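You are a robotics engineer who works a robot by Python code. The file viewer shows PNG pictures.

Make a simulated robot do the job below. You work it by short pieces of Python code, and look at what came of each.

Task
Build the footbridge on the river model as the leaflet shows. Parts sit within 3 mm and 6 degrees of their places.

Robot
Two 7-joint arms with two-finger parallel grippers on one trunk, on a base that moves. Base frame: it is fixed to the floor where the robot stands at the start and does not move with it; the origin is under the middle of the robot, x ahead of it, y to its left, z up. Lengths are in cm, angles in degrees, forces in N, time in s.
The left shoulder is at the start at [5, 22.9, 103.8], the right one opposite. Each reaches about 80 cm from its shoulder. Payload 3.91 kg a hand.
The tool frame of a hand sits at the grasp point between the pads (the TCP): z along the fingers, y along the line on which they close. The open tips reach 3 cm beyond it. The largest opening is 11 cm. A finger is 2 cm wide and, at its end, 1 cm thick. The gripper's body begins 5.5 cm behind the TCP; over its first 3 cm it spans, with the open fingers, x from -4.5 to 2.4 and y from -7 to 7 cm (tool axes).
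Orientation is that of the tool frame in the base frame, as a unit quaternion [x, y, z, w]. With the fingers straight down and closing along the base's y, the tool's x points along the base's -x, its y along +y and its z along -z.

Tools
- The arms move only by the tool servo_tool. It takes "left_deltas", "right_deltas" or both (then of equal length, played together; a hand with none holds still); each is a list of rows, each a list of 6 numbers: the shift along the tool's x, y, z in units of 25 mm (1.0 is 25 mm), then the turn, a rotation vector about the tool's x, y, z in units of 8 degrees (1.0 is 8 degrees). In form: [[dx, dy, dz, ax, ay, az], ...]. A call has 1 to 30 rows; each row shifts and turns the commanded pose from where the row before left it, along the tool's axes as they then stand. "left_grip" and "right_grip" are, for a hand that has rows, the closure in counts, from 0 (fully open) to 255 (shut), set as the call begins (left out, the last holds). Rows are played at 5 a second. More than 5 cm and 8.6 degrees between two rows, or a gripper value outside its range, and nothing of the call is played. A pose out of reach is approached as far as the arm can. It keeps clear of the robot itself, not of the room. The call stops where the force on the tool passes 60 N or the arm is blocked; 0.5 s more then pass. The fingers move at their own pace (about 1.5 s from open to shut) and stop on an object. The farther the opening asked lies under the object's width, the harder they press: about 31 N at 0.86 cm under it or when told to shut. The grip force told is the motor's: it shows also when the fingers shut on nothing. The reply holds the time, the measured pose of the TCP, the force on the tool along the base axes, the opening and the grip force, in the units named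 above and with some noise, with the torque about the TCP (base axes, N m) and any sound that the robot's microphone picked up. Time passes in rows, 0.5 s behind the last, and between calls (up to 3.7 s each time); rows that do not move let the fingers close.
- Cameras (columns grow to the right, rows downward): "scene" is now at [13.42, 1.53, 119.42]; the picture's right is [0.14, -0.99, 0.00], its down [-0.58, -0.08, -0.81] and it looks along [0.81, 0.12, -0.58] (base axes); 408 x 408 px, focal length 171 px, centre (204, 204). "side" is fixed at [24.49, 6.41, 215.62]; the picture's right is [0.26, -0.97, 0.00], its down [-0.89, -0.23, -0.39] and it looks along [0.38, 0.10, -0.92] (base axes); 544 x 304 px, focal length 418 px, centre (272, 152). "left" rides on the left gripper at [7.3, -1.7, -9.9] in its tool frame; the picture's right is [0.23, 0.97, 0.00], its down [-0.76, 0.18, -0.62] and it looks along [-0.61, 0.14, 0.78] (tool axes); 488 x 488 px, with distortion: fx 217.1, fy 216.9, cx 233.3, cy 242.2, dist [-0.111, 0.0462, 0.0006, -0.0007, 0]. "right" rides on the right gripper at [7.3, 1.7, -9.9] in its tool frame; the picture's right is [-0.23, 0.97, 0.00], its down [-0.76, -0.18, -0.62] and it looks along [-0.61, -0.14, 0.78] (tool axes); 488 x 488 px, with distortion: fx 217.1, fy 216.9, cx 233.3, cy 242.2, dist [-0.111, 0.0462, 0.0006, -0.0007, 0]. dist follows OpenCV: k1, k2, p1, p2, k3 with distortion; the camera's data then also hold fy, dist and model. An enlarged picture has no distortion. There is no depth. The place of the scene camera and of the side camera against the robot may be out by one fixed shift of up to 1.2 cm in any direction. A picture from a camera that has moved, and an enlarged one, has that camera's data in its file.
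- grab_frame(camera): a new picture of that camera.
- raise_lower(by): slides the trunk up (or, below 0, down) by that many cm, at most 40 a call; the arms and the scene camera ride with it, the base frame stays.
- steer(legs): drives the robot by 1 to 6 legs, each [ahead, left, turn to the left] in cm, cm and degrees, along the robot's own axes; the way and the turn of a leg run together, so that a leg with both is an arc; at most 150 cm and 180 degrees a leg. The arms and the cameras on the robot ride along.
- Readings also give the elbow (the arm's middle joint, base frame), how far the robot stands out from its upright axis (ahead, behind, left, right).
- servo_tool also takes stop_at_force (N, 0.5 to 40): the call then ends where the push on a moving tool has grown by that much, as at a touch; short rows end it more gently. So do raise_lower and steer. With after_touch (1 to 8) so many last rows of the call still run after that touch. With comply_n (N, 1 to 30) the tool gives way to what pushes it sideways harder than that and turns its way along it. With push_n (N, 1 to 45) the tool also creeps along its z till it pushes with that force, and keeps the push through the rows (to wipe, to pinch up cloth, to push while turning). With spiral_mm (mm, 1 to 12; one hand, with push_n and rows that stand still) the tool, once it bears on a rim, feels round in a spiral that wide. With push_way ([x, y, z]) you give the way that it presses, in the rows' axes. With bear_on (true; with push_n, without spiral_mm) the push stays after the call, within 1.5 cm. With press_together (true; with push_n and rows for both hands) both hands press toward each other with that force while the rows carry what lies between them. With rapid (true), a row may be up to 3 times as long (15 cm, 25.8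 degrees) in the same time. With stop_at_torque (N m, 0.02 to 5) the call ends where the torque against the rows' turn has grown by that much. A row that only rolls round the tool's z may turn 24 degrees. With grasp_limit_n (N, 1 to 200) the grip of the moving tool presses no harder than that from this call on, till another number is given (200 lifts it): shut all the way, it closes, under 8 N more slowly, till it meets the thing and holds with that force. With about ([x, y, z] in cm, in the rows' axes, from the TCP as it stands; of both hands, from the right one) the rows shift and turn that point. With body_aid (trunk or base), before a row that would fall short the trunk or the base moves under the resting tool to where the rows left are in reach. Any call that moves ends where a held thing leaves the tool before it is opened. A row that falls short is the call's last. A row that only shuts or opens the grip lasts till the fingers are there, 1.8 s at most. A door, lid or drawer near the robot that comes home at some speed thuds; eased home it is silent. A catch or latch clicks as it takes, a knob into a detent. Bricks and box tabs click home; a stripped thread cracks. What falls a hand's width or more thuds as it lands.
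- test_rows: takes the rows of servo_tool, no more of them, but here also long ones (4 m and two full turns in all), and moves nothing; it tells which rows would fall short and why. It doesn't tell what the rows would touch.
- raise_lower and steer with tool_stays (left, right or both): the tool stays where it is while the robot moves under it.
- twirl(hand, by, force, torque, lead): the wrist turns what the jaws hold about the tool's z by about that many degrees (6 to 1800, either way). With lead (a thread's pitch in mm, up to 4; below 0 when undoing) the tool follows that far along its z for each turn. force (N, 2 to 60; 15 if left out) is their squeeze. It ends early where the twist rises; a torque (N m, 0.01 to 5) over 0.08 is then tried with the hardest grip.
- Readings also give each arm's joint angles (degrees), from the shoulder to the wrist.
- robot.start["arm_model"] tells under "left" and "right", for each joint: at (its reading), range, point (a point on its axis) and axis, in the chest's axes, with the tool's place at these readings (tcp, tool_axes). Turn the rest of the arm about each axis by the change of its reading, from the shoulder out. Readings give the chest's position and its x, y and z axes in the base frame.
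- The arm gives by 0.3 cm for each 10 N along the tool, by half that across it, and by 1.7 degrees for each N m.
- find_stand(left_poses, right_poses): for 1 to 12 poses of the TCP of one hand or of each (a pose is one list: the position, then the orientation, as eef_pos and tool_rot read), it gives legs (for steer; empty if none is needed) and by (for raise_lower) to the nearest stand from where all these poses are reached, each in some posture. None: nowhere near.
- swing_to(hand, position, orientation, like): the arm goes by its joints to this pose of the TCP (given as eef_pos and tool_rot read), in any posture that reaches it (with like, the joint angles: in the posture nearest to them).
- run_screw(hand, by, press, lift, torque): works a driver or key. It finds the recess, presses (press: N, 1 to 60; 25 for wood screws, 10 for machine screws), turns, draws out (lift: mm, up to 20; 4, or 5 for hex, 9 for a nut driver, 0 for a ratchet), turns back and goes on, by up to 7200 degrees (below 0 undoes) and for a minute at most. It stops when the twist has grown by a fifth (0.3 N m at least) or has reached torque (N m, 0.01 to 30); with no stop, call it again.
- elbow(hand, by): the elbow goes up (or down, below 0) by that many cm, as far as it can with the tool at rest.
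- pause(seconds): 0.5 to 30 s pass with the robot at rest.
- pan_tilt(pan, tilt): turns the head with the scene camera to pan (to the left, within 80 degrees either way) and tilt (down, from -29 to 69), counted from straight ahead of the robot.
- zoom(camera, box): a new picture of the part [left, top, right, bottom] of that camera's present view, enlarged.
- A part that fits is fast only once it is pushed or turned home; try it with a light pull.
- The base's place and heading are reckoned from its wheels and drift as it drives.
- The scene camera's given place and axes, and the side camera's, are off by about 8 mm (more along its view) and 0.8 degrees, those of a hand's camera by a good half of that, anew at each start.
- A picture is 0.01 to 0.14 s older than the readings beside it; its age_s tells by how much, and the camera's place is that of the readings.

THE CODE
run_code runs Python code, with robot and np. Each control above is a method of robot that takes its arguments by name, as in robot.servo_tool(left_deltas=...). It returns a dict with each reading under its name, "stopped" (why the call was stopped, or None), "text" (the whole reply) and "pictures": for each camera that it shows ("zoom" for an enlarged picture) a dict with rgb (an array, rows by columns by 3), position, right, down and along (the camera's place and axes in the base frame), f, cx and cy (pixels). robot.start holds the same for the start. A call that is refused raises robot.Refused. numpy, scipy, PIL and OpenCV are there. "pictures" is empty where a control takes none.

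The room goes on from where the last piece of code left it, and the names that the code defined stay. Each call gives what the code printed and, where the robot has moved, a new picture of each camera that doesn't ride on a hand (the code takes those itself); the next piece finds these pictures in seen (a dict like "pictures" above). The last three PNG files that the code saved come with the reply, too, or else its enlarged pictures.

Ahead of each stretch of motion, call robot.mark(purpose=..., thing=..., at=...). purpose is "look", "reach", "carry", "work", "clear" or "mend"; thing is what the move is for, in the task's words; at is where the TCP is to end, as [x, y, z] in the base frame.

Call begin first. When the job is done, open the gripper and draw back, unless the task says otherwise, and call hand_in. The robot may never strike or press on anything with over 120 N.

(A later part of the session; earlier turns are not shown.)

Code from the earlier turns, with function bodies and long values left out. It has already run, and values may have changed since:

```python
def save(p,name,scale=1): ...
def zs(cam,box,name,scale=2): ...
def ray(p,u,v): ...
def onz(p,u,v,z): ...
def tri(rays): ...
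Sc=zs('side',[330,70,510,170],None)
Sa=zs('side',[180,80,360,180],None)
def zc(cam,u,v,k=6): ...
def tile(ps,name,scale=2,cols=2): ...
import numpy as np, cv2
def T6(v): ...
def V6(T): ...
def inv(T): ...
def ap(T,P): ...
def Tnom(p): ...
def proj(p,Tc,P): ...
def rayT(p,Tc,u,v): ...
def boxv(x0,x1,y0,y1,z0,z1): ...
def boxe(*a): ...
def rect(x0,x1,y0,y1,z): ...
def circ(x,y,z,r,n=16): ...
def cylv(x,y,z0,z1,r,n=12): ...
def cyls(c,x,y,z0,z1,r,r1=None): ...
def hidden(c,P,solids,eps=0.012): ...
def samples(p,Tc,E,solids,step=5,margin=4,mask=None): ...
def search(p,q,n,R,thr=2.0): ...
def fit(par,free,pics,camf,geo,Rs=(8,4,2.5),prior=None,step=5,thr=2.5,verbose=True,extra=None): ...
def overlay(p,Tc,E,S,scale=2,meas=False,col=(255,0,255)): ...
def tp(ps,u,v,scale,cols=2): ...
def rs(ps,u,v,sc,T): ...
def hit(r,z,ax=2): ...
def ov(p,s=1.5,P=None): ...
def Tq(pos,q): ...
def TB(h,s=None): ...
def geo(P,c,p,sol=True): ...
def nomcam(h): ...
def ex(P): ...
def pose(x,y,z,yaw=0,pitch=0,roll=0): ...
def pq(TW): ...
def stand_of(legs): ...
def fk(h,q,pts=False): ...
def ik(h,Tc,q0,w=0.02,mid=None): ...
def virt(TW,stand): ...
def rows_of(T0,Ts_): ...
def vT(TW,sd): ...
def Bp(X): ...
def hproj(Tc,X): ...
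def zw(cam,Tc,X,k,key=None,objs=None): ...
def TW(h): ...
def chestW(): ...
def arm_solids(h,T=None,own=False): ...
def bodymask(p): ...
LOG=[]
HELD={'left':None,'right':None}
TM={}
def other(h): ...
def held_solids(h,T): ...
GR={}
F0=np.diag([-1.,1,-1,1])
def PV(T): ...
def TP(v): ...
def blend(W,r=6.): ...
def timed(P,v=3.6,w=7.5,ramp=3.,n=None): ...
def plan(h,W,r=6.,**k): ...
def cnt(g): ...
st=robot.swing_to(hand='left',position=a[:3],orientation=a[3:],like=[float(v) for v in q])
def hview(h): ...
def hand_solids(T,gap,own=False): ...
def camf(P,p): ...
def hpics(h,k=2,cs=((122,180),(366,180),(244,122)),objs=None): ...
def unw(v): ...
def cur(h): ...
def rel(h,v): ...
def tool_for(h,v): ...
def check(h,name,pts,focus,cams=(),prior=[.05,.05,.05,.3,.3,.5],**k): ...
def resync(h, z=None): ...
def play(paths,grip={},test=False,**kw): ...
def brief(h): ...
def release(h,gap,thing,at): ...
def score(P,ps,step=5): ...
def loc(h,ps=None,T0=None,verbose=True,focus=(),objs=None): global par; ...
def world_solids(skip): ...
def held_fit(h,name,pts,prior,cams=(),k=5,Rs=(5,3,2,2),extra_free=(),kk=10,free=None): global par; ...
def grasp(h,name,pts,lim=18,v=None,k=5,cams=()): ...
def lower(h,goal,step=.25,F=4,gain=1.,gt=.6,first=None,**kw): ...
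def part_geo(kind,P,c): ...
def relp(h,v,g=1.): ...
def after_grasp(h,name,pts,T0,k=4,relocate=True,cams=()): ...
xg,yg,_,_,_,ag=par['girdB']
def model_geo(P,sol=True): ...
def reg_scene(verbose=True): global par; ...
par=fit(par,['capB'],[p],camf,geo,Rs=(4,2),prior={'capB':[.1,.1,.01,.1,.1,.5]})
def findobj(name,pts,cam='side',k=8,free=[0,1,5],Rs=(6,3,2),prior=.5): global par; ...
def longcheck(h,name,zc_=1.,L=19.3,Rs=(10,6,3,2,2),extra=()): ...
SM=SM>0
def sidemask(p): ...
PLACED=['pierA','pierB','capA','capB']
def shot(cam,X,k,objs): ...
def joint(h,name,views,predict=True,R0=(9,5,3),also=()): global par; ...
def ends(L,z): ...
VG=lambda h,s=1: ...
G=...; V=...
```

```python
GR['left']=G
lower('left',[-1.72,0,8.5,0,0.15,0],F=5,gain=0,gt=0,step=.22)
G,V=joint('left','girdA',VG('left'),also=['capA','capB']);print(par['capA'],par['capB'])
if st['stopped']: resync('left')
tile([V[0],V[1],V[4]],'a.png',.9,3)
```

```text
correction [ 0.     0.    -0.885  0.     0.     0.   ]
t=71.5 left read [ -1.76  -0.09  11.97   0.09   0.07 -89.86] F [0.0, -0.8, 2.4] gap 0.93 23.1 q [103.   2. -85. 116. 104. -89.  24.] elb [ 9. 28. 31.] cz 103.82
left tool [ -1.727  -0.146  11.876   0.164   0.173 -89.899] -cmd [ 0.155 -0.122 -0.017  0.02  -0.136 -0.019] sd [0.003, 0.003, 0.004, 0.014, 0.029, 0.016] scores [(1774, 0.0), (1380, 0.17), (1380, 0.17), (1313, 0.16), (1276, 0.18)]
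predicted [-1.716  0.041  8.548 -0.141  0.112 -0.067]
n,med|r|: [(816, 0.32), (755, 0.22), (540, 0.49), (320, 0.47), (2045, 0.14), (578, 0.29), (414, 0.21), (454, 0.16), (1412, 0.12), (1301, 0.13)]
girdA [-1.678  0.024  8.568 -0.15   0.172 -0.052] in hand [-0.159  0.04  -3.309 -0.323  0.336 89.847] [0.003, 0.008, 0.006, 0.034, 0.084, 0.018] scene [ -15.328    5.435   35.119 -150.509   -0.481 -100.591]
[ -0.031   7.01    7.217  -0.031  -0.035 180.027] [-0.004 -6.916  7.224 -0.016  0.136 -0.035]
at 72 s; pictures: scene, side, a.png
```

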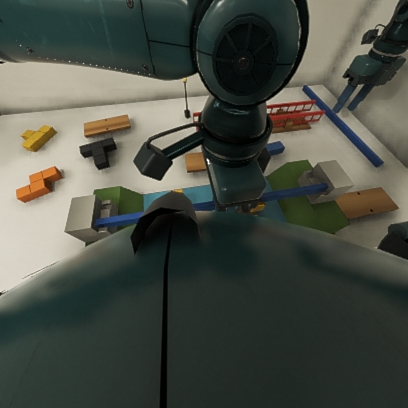

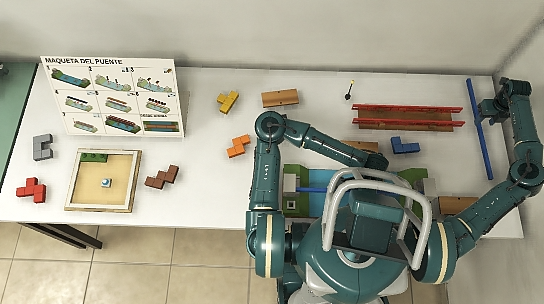

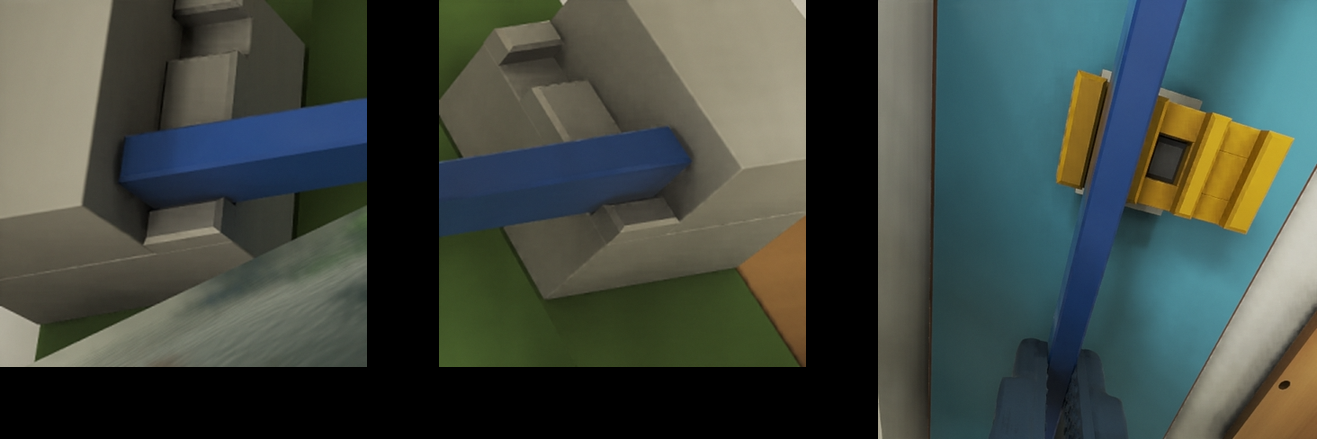

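```python
release('left',2.8,'first girder',[-1.7,0,18]);PLACED.append('girdA')
Ts=T6(par['side'])
print('black T in slab frame',[ap(inv(T6(par['slabA'])),hit(rayT(Sa,Ts,u/3,v/3),2.0)) for u,v in ((745,352),(962,310))])
print('blue L in slabB frame',[ap(inv(T6(par['slabB'])),hit(rayT(Sc,Ts,u/3,v/3),0)) for u,v in ((548,630),(579,768))])
xs,ys,_,_,_,as_=par['slabA'];c=cur('left')
PL=plan('left',[[*c[:2],18.5,0,0,c[5]],[xs-3,ys-2,13,0,0,as_-90],[xs,ys,7,0,0,as_-90]],r=[3,6])
g,pg=findobj('girdB',[(0,-18,1)],cam='side')
pr_=loc('right');gr=relp('right',[xg,yg,3.35,0,0,ag-270])
robot.mark(purpose='reach',thing='second girder',at=Bp(gr))
play({'left':PL,'right':plan('right',[gr],v=1.)},grip={'left':7.6,'right':2.6})
pl=loc('left');pr_=loc('right');SP=reg_scene()
par['girdA'],pg=findobj('girdA',[(0,19,1),(0,-19,1),(0,-7,1)],cam='scene',free=[0,1,2,3,5])
print(V6(F0@inv(TM['right'])@T6(par['girdB'])))
tile([hview('left'),hview('right')],'a.png',.9,2)
```

```text
t=72.3 left read [ -1.66  -0.12  11.78   0.     0.   -89.61] F [0.2, -0.4, -0.5] gap 2.81 0.1 q [103.   2. -85. 116. 104. -89.  25.] elb [ 9. 28. 31.] cz 103.81
  >> left_mean force: [0.08, 0.26, 0.69]
  >> right_mean force: [-0.08, 0.05, 0.09]
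black T in slab frame [array([-7.937,  7.687,  2.   ]), array([-7.277, -1.127,  2.   ])]
blue L in slabB frame [array([  5.222, -11.47 ,   0.   ]), array([ -0.623, -12.382,   0.   ])]
n,med|r|: [(210, 0.09)]
girdB [ 26.919 -46.118   0.      0.      0.     92.706] moved [-0.01  -0.002  0.     0.     0.     0.015] score 95.47362879122478
right tool [  26.821  -46.068    6.907   -0.039    0.052 -177.585] -cmd [-0.109  0.048 -0.093 -0.039  0.052 -0.276] sd [0.006, 0.004, 0.013, 0.051, 0.063, 0.016] scores [(1258, 0.0), (1258, 0.0), (1258, 0.0), (1258, 0.0), (1258, 0.0)]
t=76.6 left read [ 36.25  25.6    6.99  -0.06   0.1  -80.1 ] F [-0.4, -0.2, 0.2] gap 7.63 0.1 q [ 92.  19. -89.  46.  90. -92. -54.] elb [ 8. 37. 25.] cz 103.75
t=76.6 right read [  26.96  -46.15    3.54   -0.01   -0.11 -177.82] F [-0.8, -0.5, -0.1] gap 2.52 0.0 q [ 105.   54. -123.   52.  -70.   79.   -9.] elb [ -2. -41.  28.] cz 103.75
left tool [ 36.249  25.684   6.884  -0.05    0.089 -80.041] -cmd [ 0.066 -0.073 -0.116 -0.05   0.089 -0.015] sd [0.01, 0.008, 0.011, 0.095, 0.079, 0.04] scores [(356, 0.0), (356, 0.0), (356, 0.0), (356, 0.0), (355, 0.0)]
right tool [  26.935  -46.17     3.392   -0.03     0.096 -177.579] -cmd [-0.104 -0.006 -0.051 -0.03   0.096 -0.408] sd [0.004, 0.002, 0.01, 0.044, 0.06, 0.015] scores [(1569, 0.0), (1568, 0.0), (1568, 0.0), (1567, 0.0), (1505, 0.05)]
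n,med|r|: [(608, 0.31), (723, 0.19), (571, 0.18), (925, 0.15)]
scene [ -15.367    5.422   35.007 -150.422   -0.449 -100.59 ] [-0.038 -0.013 -0.112  0.087  0.032  0.001]
n,med|r|: [(238, 0.17), (293, 0.1), (344, 0.21)]
girdA [-1.694 -0.061  8.603  0.223  0.172  0.153] moved [-0.016 -0.085  0.035  0.373  0.     0.204] score 327.997785651838
[  0.008  -0.052  -3.392   0.096   0.03  -89.73 ]
at 77 s; pictures: scene, side, a.png
```

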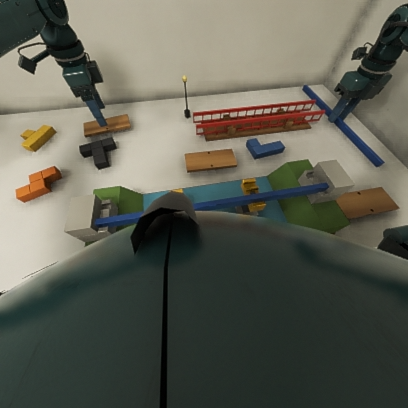

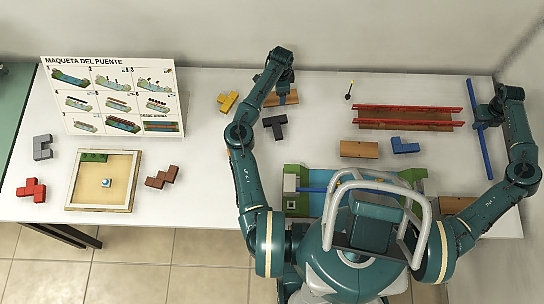

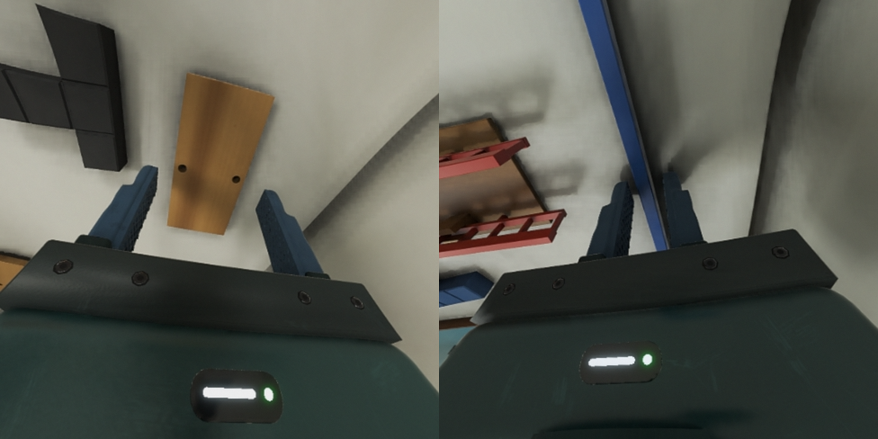

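```python
def survey(names,views,prior=[.2,.2,.2,.5,.2,.5],Rs=(4,3,2,2),hands=()):
    global par
    SP=reg_scene(False);ob=['model']+[o for o in PLACED if o not in names]+list(names)
    H=sum([loc(h,verbose=False) for h in hands],[])
    V=[shot(c,X,k,ob) for c,X,k in views]
    P=fit(par,list(names)+['scene',('side',[0,1])]+['T'+h for h in hands],V+SP+H,camf,geo,Rs=Rs,prior={'scene':[.1]*3+[.03]*3,'side':.05,'Tleft':.05,'Tright':.05,**{a:prior for a in names}},step=4)
    print('side shift',(P['side']-par['side'])[:2]);P['side']=par['side'];par=P
    for n in names:print(n,par[n])
    return V
V=survey(['girdA'],[(c,(-1,s*19.5,9),9) for c in ('scene','side') for s in (1,-1)]+[('scene',(0,-7,9),9)])
tile([ov(V[0],1.3),ov(V[1],1.3),ov(V[4],1.3)],'a.png',1,3)
T0=TM['right'].copy()
play({'right':[cur('right')]},grip={'right':0},grasp_limit_n=26)
HELD['right']='girdB'
par['girdB'],pg=findobj('girdB',[(0,17,1),(0,-17,1)]);GR['right']=inv(T0)@T6(par['girdB']);print(V6(F0@GR['right']))
```

```text
n,med|r|: [(901, 0.32), (1033, 0.41), (1079, 0.37), (376, 0.4), (1137, 0.57), (773, 0.33), (912, 0.23), (707, 0.16), (1152, 0.14)]
side shift [-0.023  0.006]
girdA [-1.675 -0.01   8.584  0.001 -0.119  0.05 ]
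t=77.5 right read [  26.96  -46.15    3.54    0.11   -0.01 -177.71] F [0.2, 0.3, 0.5] gap 0.89 26.0 q [ 105.   54. -123.   52.  -70.   79.   -9.] elb [ -2. -41.  28.] cz 103.75
  >> left_mean force: [-0.08, -0.2, -0.15]
  >> right_mean force: [-0.11, -0.14, 0.41]
n,med|r|: [(135, 0.07), (177, 0.08)]
girdB [ 26.924 -46.198   0.      0.      0.     92.655] moved [-0.005 -0.082  0.     0.     0.    -0.036] score 145.06051687145157
[  0.017   0.03   -3.392   0.096   0.03  -89.766]
at 78 s; pictures: scene, side, a.png
```

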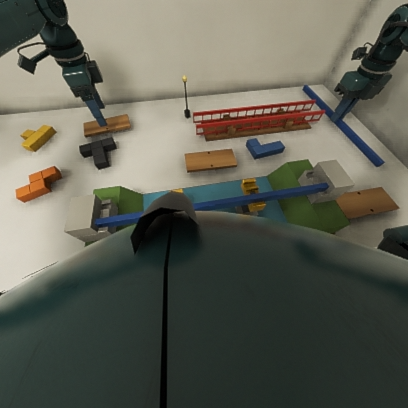

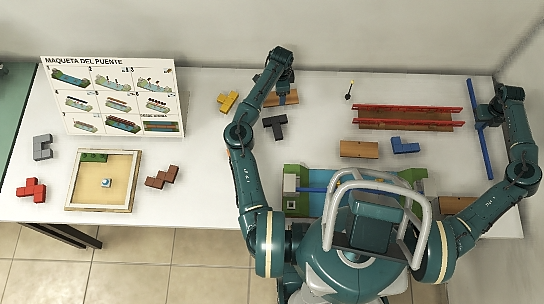

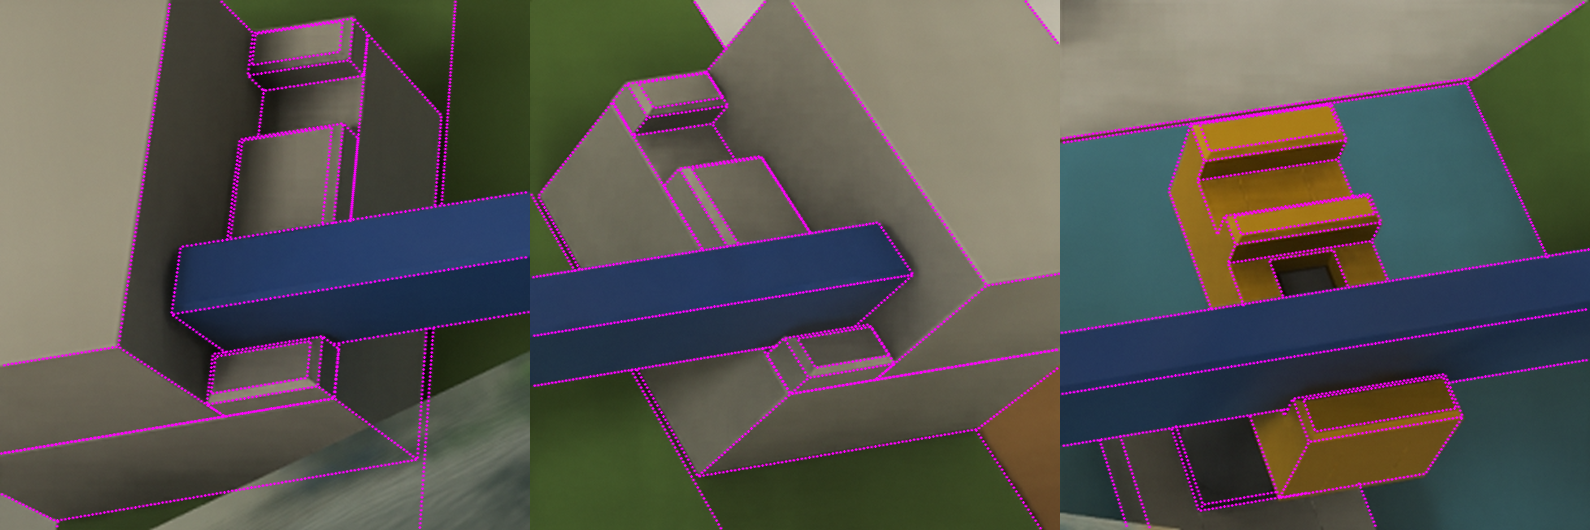

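```python
goal=tool_for('right',[1.7,0,11.55,0,0,180])+[-.02,-.15,0,0,0,.2];c=cur('right');print(goal)
PR=plan('right',[[c[0]-1.5,c[1]+1,19,0,0,c[5]],[*goal[:2],18,0,0,goal[5]],goal],r=[7,2.5],v=3.2)
gl=relp('left',[xs,ys,3.45,0,0,as_-90])
robot.mark(purpose='carry',thing='second girder',at=Bp(tool_for('right',[1.7,0,8.52,0,0,180])))
play({'right':PR,'left':plan('left',[gl],v=1.)})
G,V=joint('right','girdB',VG('right',-1));pl=loc('left');print(V6(F0@inv(TM['left'])@T6(par['slabA'])))
tile([ov(p,1) for p in V[:3]],'a.png',1,3)
```

```text
[  1.652  -0.138  14.942  -0.03    0.096 -90.034]
t=82.8 right read [  1.93   0.06  14.97   0.2    0.31 -90.51] F [0.0, 0.1, 0.0] gap 0.89 25.2 q [ 127.   27. -102.  128.  -60.   76.    4.] elb [  2. -30.  41.] cz 103.77
t=82.8 left read [ 36.24  25.89   3.62  -0.06   0.1  -79.94] F [0.1, 0.4, 0.0] gap 7.63 0.1 q [ 90.  20. -92.  47.  91. -88. -53.] elb [ 8. 38. 23.] cz 103.77
right tool [  1.863  -0.04   14.906   0.073   0.212 -90.414] -cmd [ 0.211  0.098 -0.036  0.104  0.117 -0.38 ] sd [0.004, 0.004, 0.005, 0.015, 0.024, 0.013] scores [(1938, 0.0), (1938, 0.0), (1938, 0.0), (1938, 0.0), (1115, 0.23)]
predicted [  1.897  -0.045  11.514  -0.116   0.104 179.82 ]
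n,med|r|: [(696, 0.24), (614, 0.26), (338, 0.41), (1136, 0.43), (2044, 0.14), (631, 0.24), (764, 0.2), (283, 0.44), (129, 0.14), (951, 0.16), (978, 0.13), (1374, 0.14)]
girdB [  1.885  -0.008  11.434  -0.098   0.391 179.62 ] in hand [ -0.02    0.017  -3.472   0.114   0.317 -89.966] [0.002, 0.005, 0.003, 0.016, 0.071, 0.011] scene [ -15.353    5.416   35.031 -150.455   -0.462 -100.574]
left tool [ 36.167  25.801   3.535  -0.034   0.126 -80.008] -cmd [ 0.049 -0.029 -0.031 -0.034  0.126  0.009] sd [0.005, 0.003, 0.007, 0.091, 0.063, 0.033] scores [(416, 0.0), (416, 0.0), (376, 0.06), (376, 0.06), (376, 0.06)]
[ 0.054  0.011 -3.535 -0.126 -0.034 89.983]
at 83 s; pictures: scene, side, a.png
```

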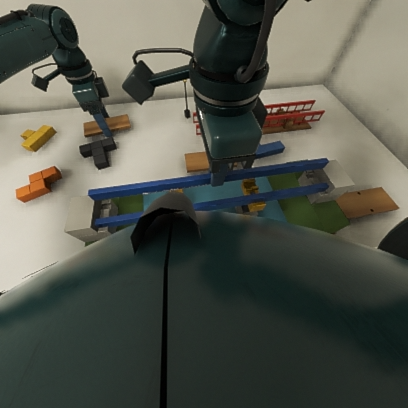

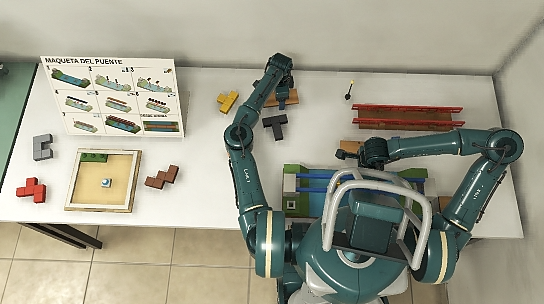

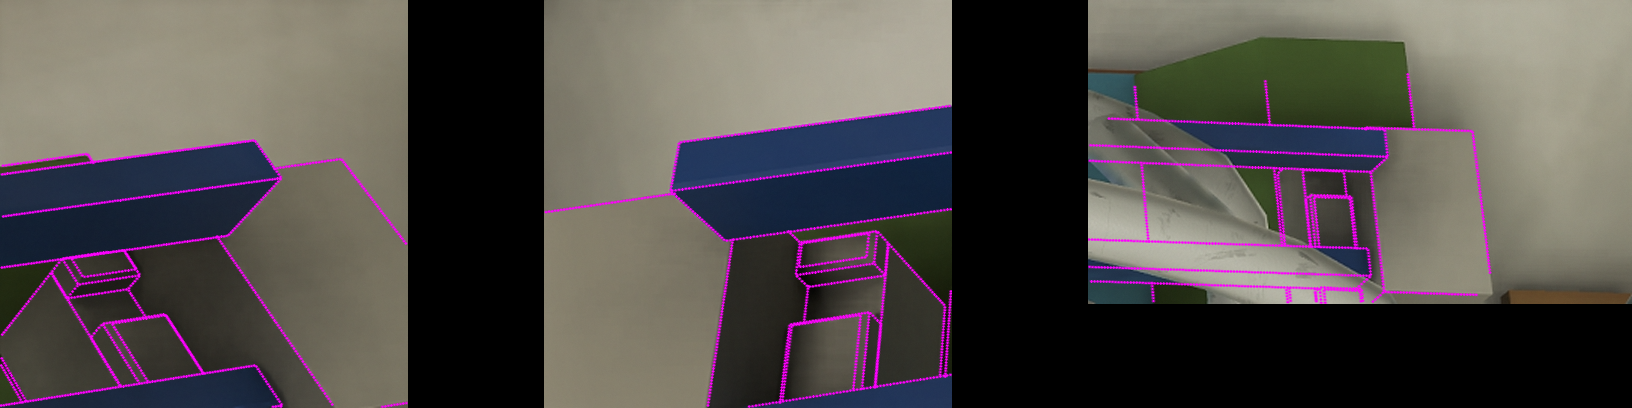

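```python
GR['right']=G
lower('right',[1.7,0,11.28,0,0.3,180],F=0,gain=.85,gt=.3)
G,V=joint('right','girdB',VG('right',-1));GR['right']=G
if abs(par['girdB'][1])<.06:
    lower('right',[1.7,0,10.85,0,0.3,180],F=0,gain=.5,gt=.3,step=.15)
    G,V=joint('right','girdB',VG('right',-1));GR['right']=G
    if abs(par['girdB'][3])<.45 and abs(par['girdB'][1])<.1:
        lower('right',[1.7,0,9.4,0,0.3,180],F=3,gain=.5,gt=.3,step=.35)
        G,V=joint('right','girdB',VG('right',-1));GR['right']=G
tile([V[1],V[0]],'a.png',.9,2)
```

```text
correction [-0.153  0.011 -0.154 -0.027 -0.029  0.323]
t=83.4 right read [  1.68   0.07  14.93   0.11   0.23 -90.02] F [-0.1, -0.2, -1.0] gap 0.89 25.5 q [ 127.   27. -102.  128.  -61.   75.    4.] elb [  2. -29.  41.] cz 103.77
right tool [  1.67    0.009  14.76    0.124   0.205 -89.899] -cmd [ 0.17   0.137 -0.028  0.181  0.139 -0.188] sd [0.004, 0.004, 0.005, 0.015, 0.023, 0.013] scores [(1955, 0.0), (1955, 0.0), (1955, 0.0), (1955, 0.0), (1955, 0.0)]
predicted [   1.695    0.041   11.288   -0.091    0.441 -179.866]
n,med|r|: [(719, 0.26), (637, 0.34), (327, 0.39), (1157, 0.47), (2022, 0.12), (637, 0.26), (739, 0.17), (165, 0.1), (114, 0.15), (961, 0.17), (1001, 0.13), (1386, 0.14)]
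girdB [   1.692    0.032   11.288   -0.126    0.425 -179.87 ] in hand [ -0.01    0.015  -3.473   0.079   0.301 -89.97 ] [0.002, 0.005, 0.003, 0.016, 0.072, 0.011] scene [ -15.376    5.383   35.028 -150.419   -0.408 -100.566]
correction [ 0.007 -0.012 -0.437 -0.037 -0.038 -0.065]
t=84.3 right read [  1.65  -0.01  14.33   0.11   0.23 -90.02] F [0.5, -0.3, -1.0] gap 0.89 25.8 q [ 126.   27. -102.  128.  -61.   75.    4.] elb [  2. -29.  40.] cz 103.77
right tool [  1.735  -0.007  14.305   0.088   0.181 -89.921] -cmd [ 0.228  0.134 -0.046  0.183  0.152 -0.145] sd [0.003, 0.004, 0.005, 0.015, 0.024, 0.013] scores [(2000, 0.0), (1998, 0.0), (1998, 0.0), (1998, 0.0), (1998, 0.0)]
predicted [   1.755    0.014   10.832   -0.101    0.39  -179.892]
n,med|r|: [(749, 0.25), (657, 0.32), (313, 0.46), (1183, 0.41), (2115, 0.13), (634, 0.26), (720, 0.18), (161, 0.18), (122, 0.15), (982, 0.16), (956, 0.12), (1422, 0.13)]
girdB [   1.754    0.009   10.828   -0.131    0.399 -179.903] in hand [ -0.005   0.014  -3.477   0.049   0.311 -89.981] [0.002, 0.005, 0.003, 0.017, 0.071, 0.011] scene [ -15.376    5.371   35.023 -150.409   -0.393 -100.561]
correction [-0.026 -0.002 -1.428 -0.03  -0.039 -0.049]
t=85.8 right read [  1.67  -0.05  12.93   0.11   0.23 -90.02] F [0.1, 0.1, -0.3] gap 0.89 25.3 q [ 126.   26. -105.  130.  -63.   73.    5.] elb [  2. -29.  40.] cz 103.79
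right tool [  1.645   0.006  12.894   0.087   0.205 -89.911] -cmd [ 0.164  0.149 -0.03   0.212  0.215 -0.086] sd [0.003, 0.003, 0.004, 0.014, 0.023, 0.013] scores [(2137, 0.0), (2137, 0.0), (2137, 0.0), (2137, 0.0), (1944, 0.07)]
predicted [   1.664    0.023    9.417   -0.155    0.398 -179.893]
n,med|r|: [(925, 0.26), (771, 0.31), (334, 0.46), (1263, 0.5), (2240, 0.14), (655, 0.26), (738, 0.2), (67, 0.06), (113, 0.23), (1172, 0.17), (894, 0.12), (1519, 0.14)]
girdB [   1.666    0.032    9.438   -0.104    0.484 -179.929] in hand [ -0.014   0.016  -3.456   0.101   0.397 -90.016] [0.002, 0.006, 0.003, 0.021, 0.074, 0.014] scene [ -15.399    5.379   35.04  -150.369   -0.39  -100.572]
at 86 s; pictures: scene, side, a.png
```

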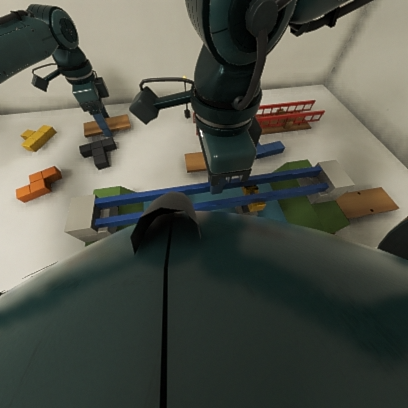

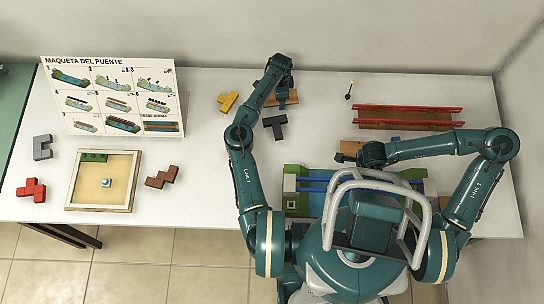

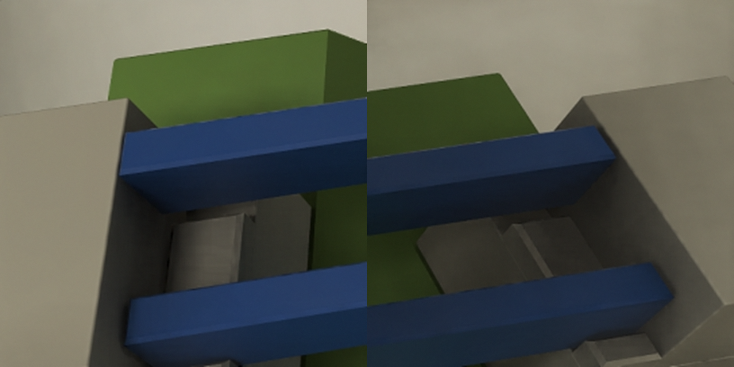

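```python
lower('right',[1.7,0,8.49,0,0.3,180],F=5,gain=0,gt=0,step=.24)
G,V=joint('right','girdB',VG('right',-1),also=['capA','capB']);print(par['capA'],par['capB'])
if st['stopped']: resync('right')
Xc=ap(TM['right'],[8.5,1.7,-12]);HC=[zw('scene',T6(par['scene']),Xc,4),zw('side',T6(par['side']),Xc,7)]
tile(HC,'a.png',1.3,2)
```

```text
correction [ 0.     0.    -0.948  0.     0.     0.   ]
t=87.0 right read [  1.64   0.05  12.17  -0.14   0.18 -90.02] F [-0.4, 0.1, 3.0] gap 0.89 25.4 q [ 125.   26. -106.  130.  -65.   72.    5.] elb [  3. -29.  40.] cz 103.8
right tool [  1.668   0.007  12.06    0.02    0.152 -89.92 ] -cmd [ 0.188  0.15   0.084  0.145  0.163 -0.095] sd [0.003, 0.003, 0.004, 0.013, 0.023, 0.012] scores [(2178, 0.0), (2178, 0.0), (2178, 0.0), (2002, 0.06), (1921, 0.02)]
predicted [   1.685    0.029    8.604   -0.051    0.417 -179.937]
n,med|r|: [(981, 0.27), (864, 0.34), (320, 0.45), (1275, 0.45), (2349, 0.15), (630, 0.28), (768, 0.2), (105, 0.08), (114, 0.37), (1293, 0.18), (845, 0.12), (1587, 0.15)]
girdB [   1.686    0.005    8.588    0.002    0.412 -179.96 ] in hand [  0.011   0.017  -3.472   0.154   0.392 -90.039] [0.003, 0.006, 0.003, 0.023, 0.077, 0.014] scene [ -15.425    5.396   35.049 -150.341   -0.396 -100.562]
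[ -0.027   7.014   7.246   0.009  -0.261 180.048] [-0.004 -6.89   7.233 -0.006  0.14  -0.032]
at 87 s; pictures: scene, side, a.png
```

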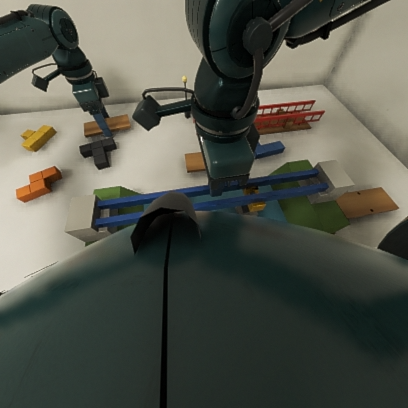

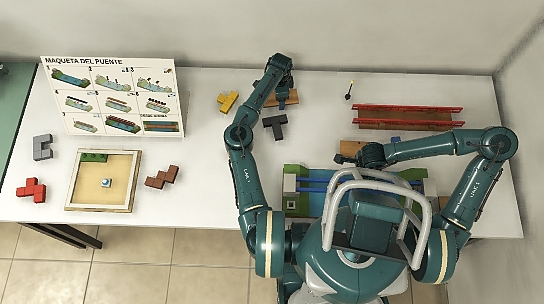

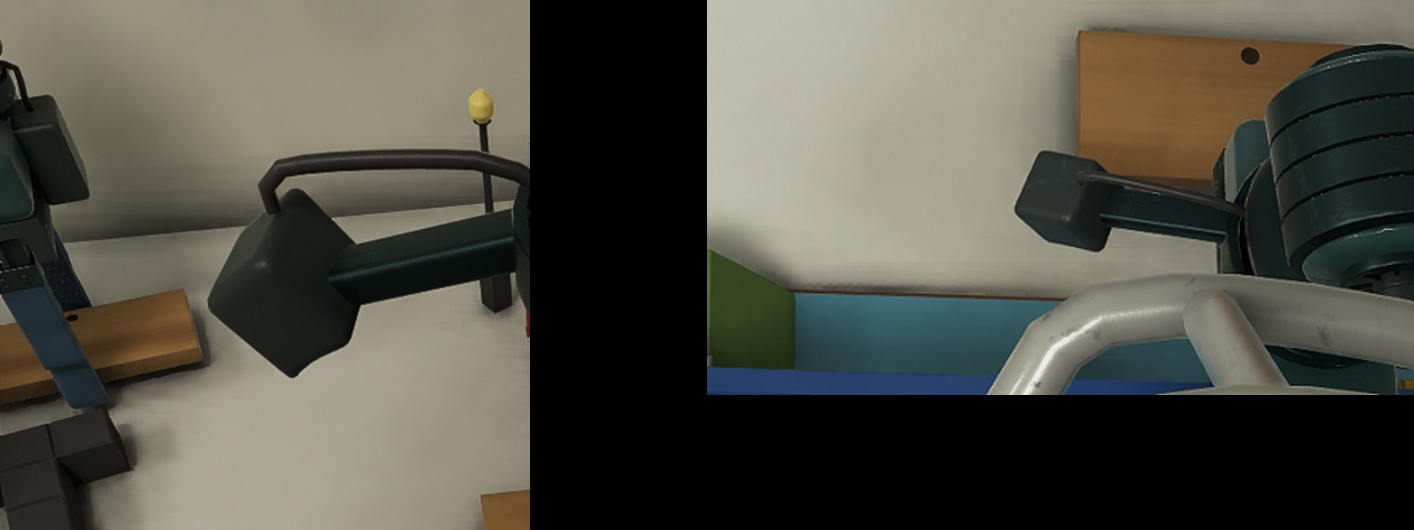

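```python
print(ap(inv(TM['right']),tri([rayT(HC[0],T6(par['scene']),208/1.3,303/1.3),rayT(HC[1],T6(par['side']),(1015-707)/1.3,210/1.3)])[0]))
release('right',2.0,'second girder',[1.7,0,18]);PLACED.append('girdB')
pl=loc('left');d=V6(F0@inv(TM['left'])@T6(par['slabA']));print(d)
if LOG[-1]['sd'][0]<.03 and abs(d[1])<.15:
    robot.mark(purpose='reach',thing='first deck slab',at=Bp(cur('left')))
    T0=TM['left'].copy()
    play({'left':[cur('left')]},grip={'left':0},grasp_limit_n=18)
    a=after_grasp('left','slabA',[(0,2.5,1.5)],T0,k=2,relocate=False)
    b=zw('scene',T6(par['scene']),ap(T6(par['slabA']),[-2,-5.5,.5]),16);c=zw('scene',T6(par['scene']),[26.7,-6.7,1],20)
    tile([ov(a[0],1),b,c],'a.png',1.1,3)
```

```text
[  9.851   1.45  -11.464]
t=87.6 right read [  1.65   0.06  11.98  -0.23   0.11 -90.02] F [-0.5, 0.5, -1.0] gap 2.03 0.0 q [ 124.   26. -106.  130.  -65.   72.    5.] elb [  3. -29.  40.] cz 103.79
  >> left_mean force: [-0.28, 0.37, 0.12]
  >> right_mean force: [-0.33, -0.05, 0.82]
left tool [ 36.163  25.806   3.525  -0.035   0.126 -80.007] -cmd [ 0.045 -0.023 -0.042 -0.035  0.126  0.01 ] sd [0.005, 0.003, 0.007, 0.091, 0.063, 0.033] scores [(414, 0.0), (414, 0.0), (414, 0.0), (377, 0.06), (377, 0.06)]
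[ 0.06   0.014 -3.525 -0.126 -0.035 89.982]
t=88.8 left read [ 36.23  25.89   3.63  -0.06   0.1  -79.94] F [0.1, 0.4, -0.2] gap 5.97 18.2 q [ 90.  20. -92.  47.  91. -88. -53.] elb [ 8. 38. 23.] cz 103.79
  >> left_mean force: [-0.07, 0.12, 0.02]
  >> right_mean force: [-0.03, -0.1, -0.07]
n,med|r|: [(487, 0.1)]
slabA [36.182 25.762 -0.014  0.022  0.12   9.996] in hand [ 0.055  0.014 -3.539 -0.104  0.085 90.003] [0.004, 0.003, 0.007, 0.072, 0.21, 0.031]
at 89 s; pictures: scene, side, a.png
```

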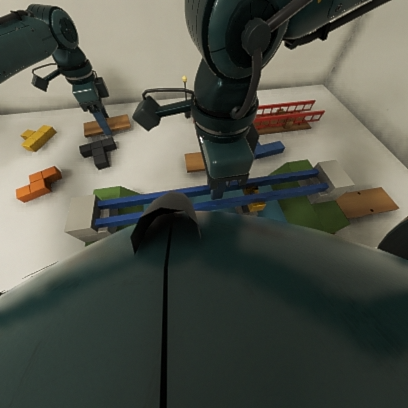

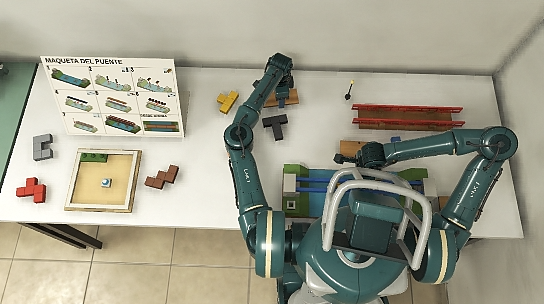

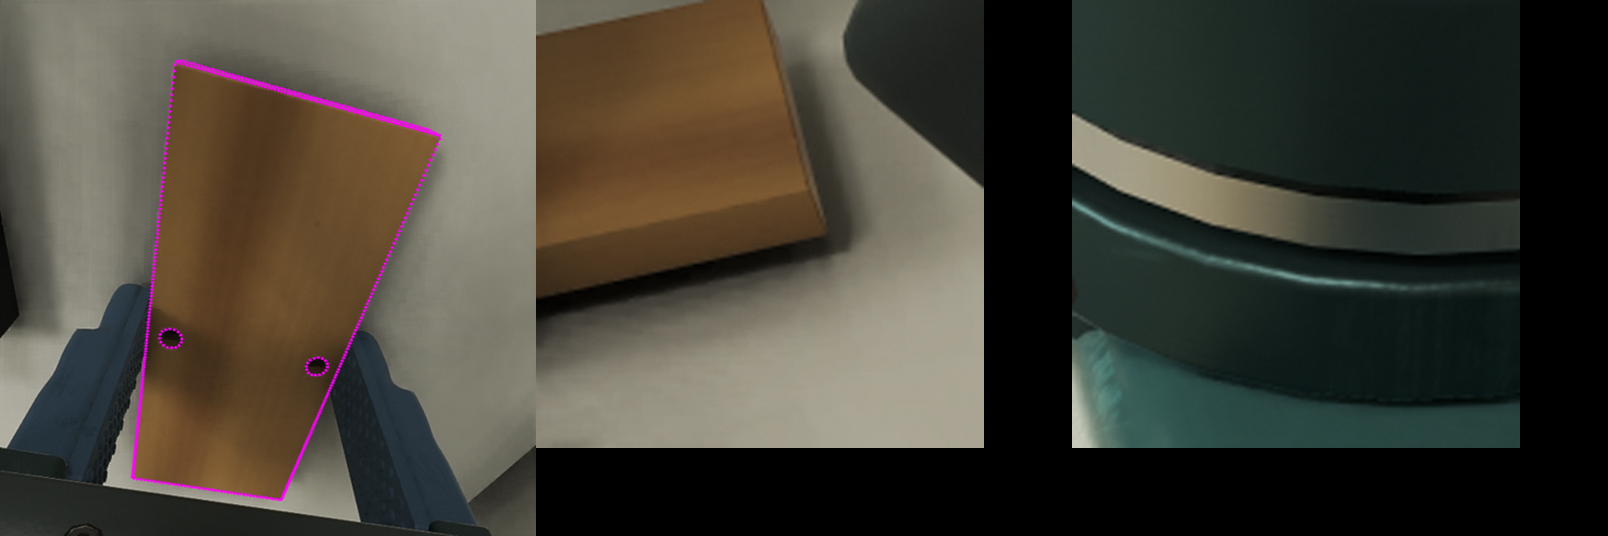

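```python
x3,y3,_,_,_,a3=par['slabC'];c=cur('right')
PR=plan('right',[[*c[:2],19,0,0,-90],[2.5,-18,19,0,0,-90],[x3,y3,19,0,0,a3-90],[x3,y3,10,0,0,a3-90]],r=[3.5,8,6])
goal=tool_for('left',[0,13.34,10.95,0,0,0])+[-.12,.12,.06,0,0,-.15];c=cur('left');print(goal)
PL=plan('left',[[c[0]-.8,c[1],12,0,0,c[5]],[goal[0]+10,goal[1]+3,18.5,0,0,goal[5]],[*goal[:2],18,0,0,goal[5]],goal],r=[5,6,2.5],v=2.8)
robot.mark(purpose='carry',thing='first deck slab',at=Bp(tool_for('left',[0,13.34,9.6,0,0,0])))
play({'left':PL,'right':PR})
VS=lambda h:[(h,(0,2.5,1.5),2),(h,(0,6.3,1.5),3),('scene',(0,4,1),6),('scene',(0,-4,1),6),('side',(0,4,1),8)]
G,V=joint('left','slabA',VS('left'))
tile([ov(V[0],1),V[3],ov(V[4],1)],'a.png',1,3)
```

```text
[ -0.139  13.508  14.549   0.085   0.104 -90.153]
t=94.4 left read [ -0.01  13.47  14.67   0.05  -0.25 -90.18] F [0.0, 0.1, -0.6] gap 5.97 18.2 q [105.  30. -81. 133. 111. -93.  14.] elb [ 5. 43. 31.] cz 103.78
t=94.4 right read [ -2.82 -34.63  10.05  -0.09  -0.07 -90.02] F [-0.4, -0.1, 0.0] gap 2.03 0.1 q [ 91. 109. -78. 137. -81.  99. -62.] elb [-30. -47.  24.] cz 103.78
left tool [ -0.004  13.401  14.552   0.035  -0.079 -90.196] -cmd [ 0.135 -0.107  0.003 -0.05  -0.184 -0.042] sd [0.005, 0.007, 0.007, 0.024, 0.04, 0.015] scores [(562, 0.0), (562, 0.0), (562, 0.0), (562, 0.0), (562, 0.0)]
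predicted [ 0.011 13.342 11.013 -0.184  0.05  -0.193]
n,med|r|: [(905, 0.22), (755, 0.3), (200, 0.27), (92, 0.38), (434, 0.44), (215, 0.26), (940, 0.19), (198, 0.27), (117, 0.17), (203, 0.38), (348, 0.3), (543, 0.31)]
slabA [-0.001 13.35  11.015 -0.189  0.21  -0.204] in hand [ 0.047  0.001 -3.537 -0.109  0.245 89.992] [0.004, 0.002, 0.006, 0.059, 0.126, 0.026] scene [ -15.392    5.382   35.039 -150.395   -0.4   -100.549]
at 94 s; pictures: scene, side, a.png
```

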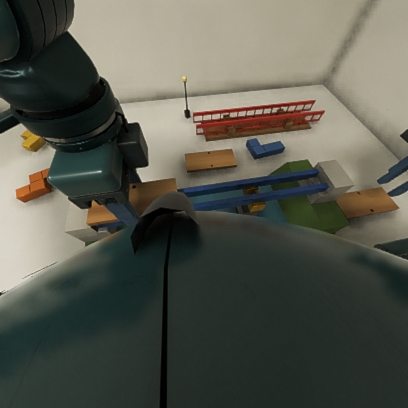

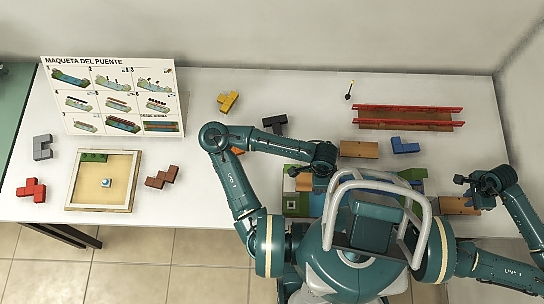

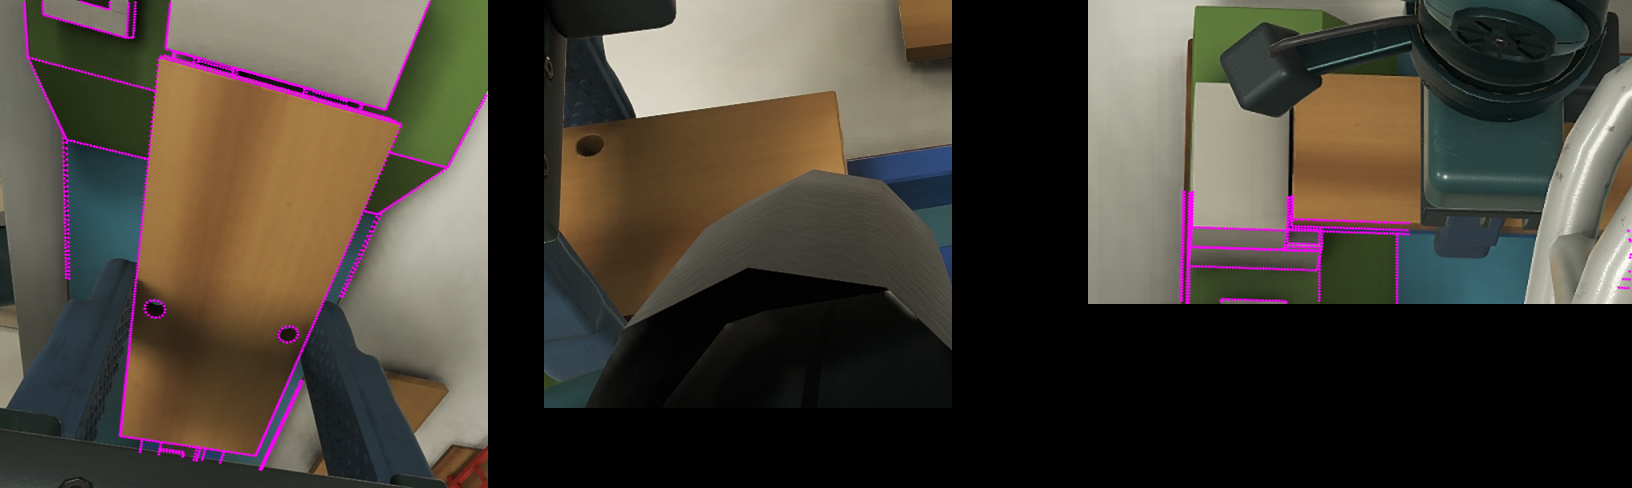

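```python
GR['left']=G
lower('left',[0,13.34,10.4,0,0.1,0],F=3,gain=.7,gt=.4,step=.2)
G,V=joint('left','slabA',VS('left'));GR['left']=G
if abs(par['slabA'][0])<.06 and abs(par['slabA'][1]-13.34)<.08 and not st['stopped']:
    lower('left',[0,13.34,9.57,0,0.1,0],F=4,gain=.6,gt=.3,step=.22)
    G,V=joint('left','slabA',VS('left'))
    if st['stopped']: resync('left')
tile([V[0],V[2]],'a.png',.9,2)
```

```text
correction [-0.004 -0.014 -0.615  0.044  0.075  0.143]
t=95.6 left read [ -0.01  13.45  13.89  -0.02  -0.16 -89.61] F [-0.1, 0.2, 0.6] gap 5.97 18.2 q [104.  30. -82. 133. 110. -93.  14.] elb [ 6. 43. 31.] cz 103.78
left tool [ -0.028  13.401  13.89    0.026  -0.118 -89.685] -cmd [ 0.114 -0.093 -0.045 -0.103 -0.298  0.326] sd [0.005, 0.006, 0.006, 0.024, 0.04, 0.016] scores [(532, 0.0), (532, 0.0), (532, 0.0), (532, 0.0), (532, 0.0)]
predicted [-0.025 13.347 10.353 -0.227  0.219  0.307]
n,med|r|: [(896, 0.27), (729, 0.35), (123, 0.26), (105, 0.36), (404, 0.39), (149, 0.17), (938, 0.19), (194, 0.26), (118, 0.16), (207, 0.37), (319, 0.29), (546, 0.31)]
slabA [-0.022 13.338 10.36  -0.073  0.21   0.317] in hand [ 0.056  0.004 -3.529  0.045  0.236 90.003] [0.004, 0.002, 0.007, 0.06, 0.127, 0.026] scene [ -15.399    5.379   35.04  -150.393   -0.398 -100.546]
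correction [ 0.01   0.001 -0.79   0.033  0.022 -0.191]
t=97.2 left read [  0.03  13.45  13.34  -0.02  -0.16 -89.61] F [0.1, 0.9, -0.2] gap 5.97 18.1 q [103.  30. -82. 134. 108. -92.  15.] elb [ 6. 43. 31.] cz 103.78
  >> stopped in row 4 (left hand): the force on the tool changed by as much as was asked; the commanded pose now lies on the row's line, as far along as the tool got
left tool [  0.004  13.386  13.246   0.029  -0.148 -89.671] -cmd [-0.024 -0.061 -0.091  0.047  0.013 -0.059] sd [0.004, 0.006, 0.006, 0.025, 0.042, 0.018] scores [(504, 0.0), (504, 0.0), (504, 0.0), (504, 0.0), (503, 0.0)]
predicted [ 0.011 13.321  9.717 -0.103  0.207  0.332]
n,med|r|: [(871, 0.24), (622, 0.23), (26, 0.16), (103, 0.34), (394, 0.37), (68, 0.14), (934, 0.19), (195, 0.22), (116, 0.13), (212, 0.44), (306, 0.38), (526, 0.34)]
slabA [ 0.008 13.375  9.741 -0.358  0.207  0.276] in hand [ 0.002  0.001 -3.506 -0.21   0.236 89.947] [0.004, 0.002, 0.006, 0.06, 0.131, 0.029] scene [ -15.391    5.385   35.036 -150.402   -0.41  -100.556]
at 97 s; pictures: scene, side, a.png
```

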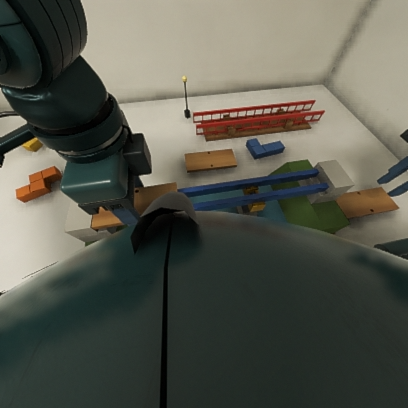

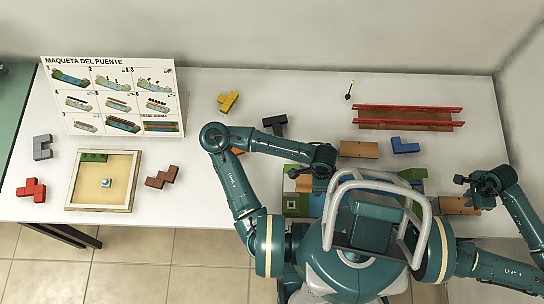

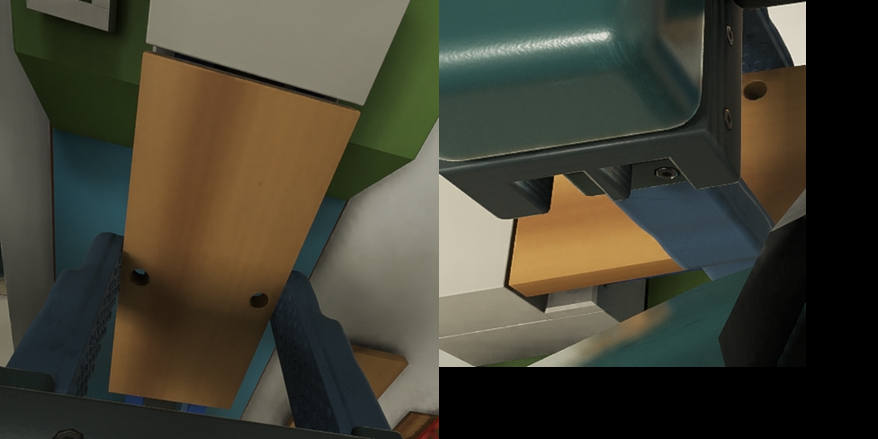

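```python
def holes(cam,name,k=10,z=None,verbose=True):
    out=[];ps=[]
    for s in (-1,1):
        X=ap(T6(par[name]),[s*par['hx'],0,par['dz1']])
        if z is not None:X[2]=z
        p=shot(cam,X,k,[name]);P=dict(par);P['H']=np.r_[X,par['hr']]
        gf=lambda P,c,p,s:(circ(*P['H'],24),p['occ'] if s else [])
        try:
            P=fit(P,[('H',[0,1])],[p],camf,gf,Rs=(10,6),step=2,verbose=False,thr=1.5);P=fit(P,[('H',[0,1,3])],[p],camf,gf,Rs=(4,3),step=2,verbose=False,thr=1.5)
        except Exception as e: print(e)
        out.append(P['H']);Tc=camf(P,p);ps.append(overlay(p,Tc,*gf(P,None,p,True),1))
        if verbose:print(cam,name,'hole',P['H'],len(p['_m']))
    return np.array(out),ps
par['slabA']=V6(TM['left']@GR['left'])
H,ph=holes('left','slabA');H2,ph2=holes('scene','slabA',16)
tile(ph+ph2[1:],'a.png',.7,3)
```

```text
left slabA hole [-2.281 13.333 11.225  0.346] 153
left slabA hole [ 2.301 13.348 11.208  0.345] 132
scene slabA hole [-2.283 13.31  11.225  0.334] 0
scene slabA hole [ 2.315 13.337 11.208  0.334] 0
at 97 s; pictures: a.png
```

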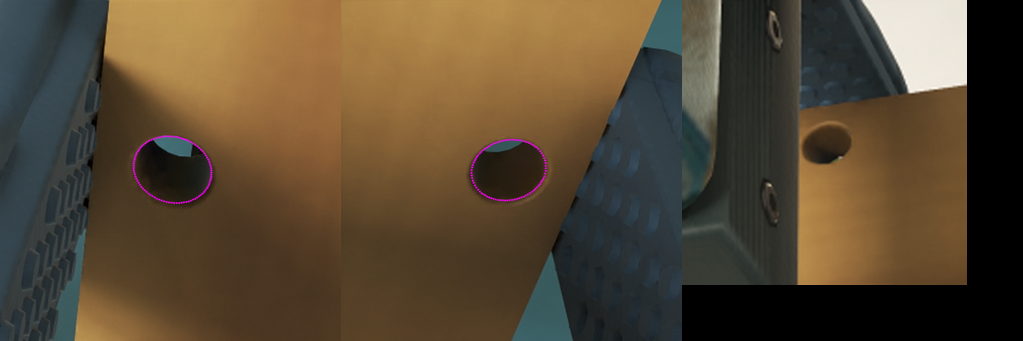

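```python
release('left',7.6,'first deck slab',[0,13.3,19]);PLACED.append('slabA')
x2,y2,_,_,_,a2=par['slabB'];c=cur('left')
pr_=loc('right');print(V6(F0@inv(TM['right'])@T6(par['slabC'])))
g,pg=findobj('slabC',[(0,0,1)],cam='scene',k=5)
PL=plan('left',[[*c[:2],19,0,0,-90],[x2,y2,18,0,0,a2-90],[x2,y2,7,0,0,a2-90]],r=[3,6])
gr=relp('right',[x3,y3+.26,3.55,0,-5,a3-90]);PR=plan('right',[gr],n=14)
robot.mark(purpose='reach',thing='second deck slab',at=Bp(gr))
play({'left':PL,'right':PR},grip={'right':7.6})
pr_=loc('right');print(V6(F0@inv(TM['right'])@T6(par['slabC'])));pl=loc('left')
par['slabA'][2]=9.62
V=survey(['slabA'],[('scene',(0,17,11),7),('scene',(1,10,11),7),('side',(0,15,11),8)],prior=[.2,.2,.1,.2,.2,.5])
H,ph=holes('side','slabA',20)
tile([ov(V[0],1.2),ov(V[2],1.2),hview('right')],'a.png',.85,3)
```

```text
t=97.7 left read [  0.03  13.45  13.34  -0.02  -0.16 -89.61] F [0.3, 0.3, -0.1] gap 7.56 0.0 q [103.  30. -82. 134. 108. -92.  15.] elb [ 6. 43. 31.] cz 103.78
  >> left_mean force: [0.01, -0.01, 0.22]
  >> right_mean force: [-0.01, -0.13, 0.08]
right tool [ -2.756 -34.748   9.949  -0.088  -0.051 -89.918] -cmd [-0.019  0.132 -0.051 -0.088 -0.051 -0.13 ] sd [0.015, 0.014, 0.012, 0.094, 0.076, 0.041] scores [(358, 0.0), (184, 0.13), (184, 0.13), (184, 0.13), (174, 0.24)]
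[ 0.124  0.034 -9.949  0.051 -0.088 90.13 ]
n,med|r|: [(344, 0.1)]
slabC [ -2.734 -34.859   0.      0.      0.      0.264] moved [0.002 0.021 0.    0.    0.    0.051] score 153.6802847223162
t=100.8 left read [ 16.76  -2.67   7.06  -0.1   -0.23 -91.4 ] F [-0.1, 0.7, -1.0] gap 7.56 0.0 q [ 95.  -1. -92.  80.  96. -88. -11.] elb [ 9. 26. 27.] cz 103.79
t=100.8 right read [ -2.82 -34.7    3.7   -0.2   -4.87 -90.09] F [0.0, 0.1, -0.6] gap 7.53 0.0 q [ 83. 108. -88. 140. -96.  89. -58.] elb [-29. -47.  25.] cz 103.79
right tool [ -2.737 -34.648   3.507  -0.239  -4.822 -89.969] -cmd [-0.02   0.105 -0.094 -0.239  0.178 -0.247] sd [0.005, 0.004, 0.009, 0.092, 0.075, 0.04] scores [(311, 0.0), (310, 0.01), (235, 0.13), (235, 0.13), (235, 0.13)]
[-0.064  0.015 -3.514  4.821 -0.254 90.181]
left tool [ 16.699  -2.681   6.979   0.005  -0.136 -91.254] -cmd [ 0.255 -0.144 -0.021  0.005 -0.136  0.268] sd [0.004, 0.005, 0.004, 0.02, 0.046, 0.016] scores [(870, 0.0), (870, 0.0), (870, 0.0), (870, 0.0), (870, 0.0)]
n,med|r|: [(664, 0.17), (180, 0.14), (510, 0.28), (631, 0.21), (908, 0.17), (760, 0.14), (991, 0.14)]
side shift [-0.01   0.004]
slabA [ 0.014 13.31   9.697 -0.044 -0.225  0.207]
side slabA hole [-2.275 13.28  11.188  0.352] 48
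side slabA hole [ 2.312 13.308 11.206  0.354] 48
at 101 s; pictures: scene, side, a.png
```

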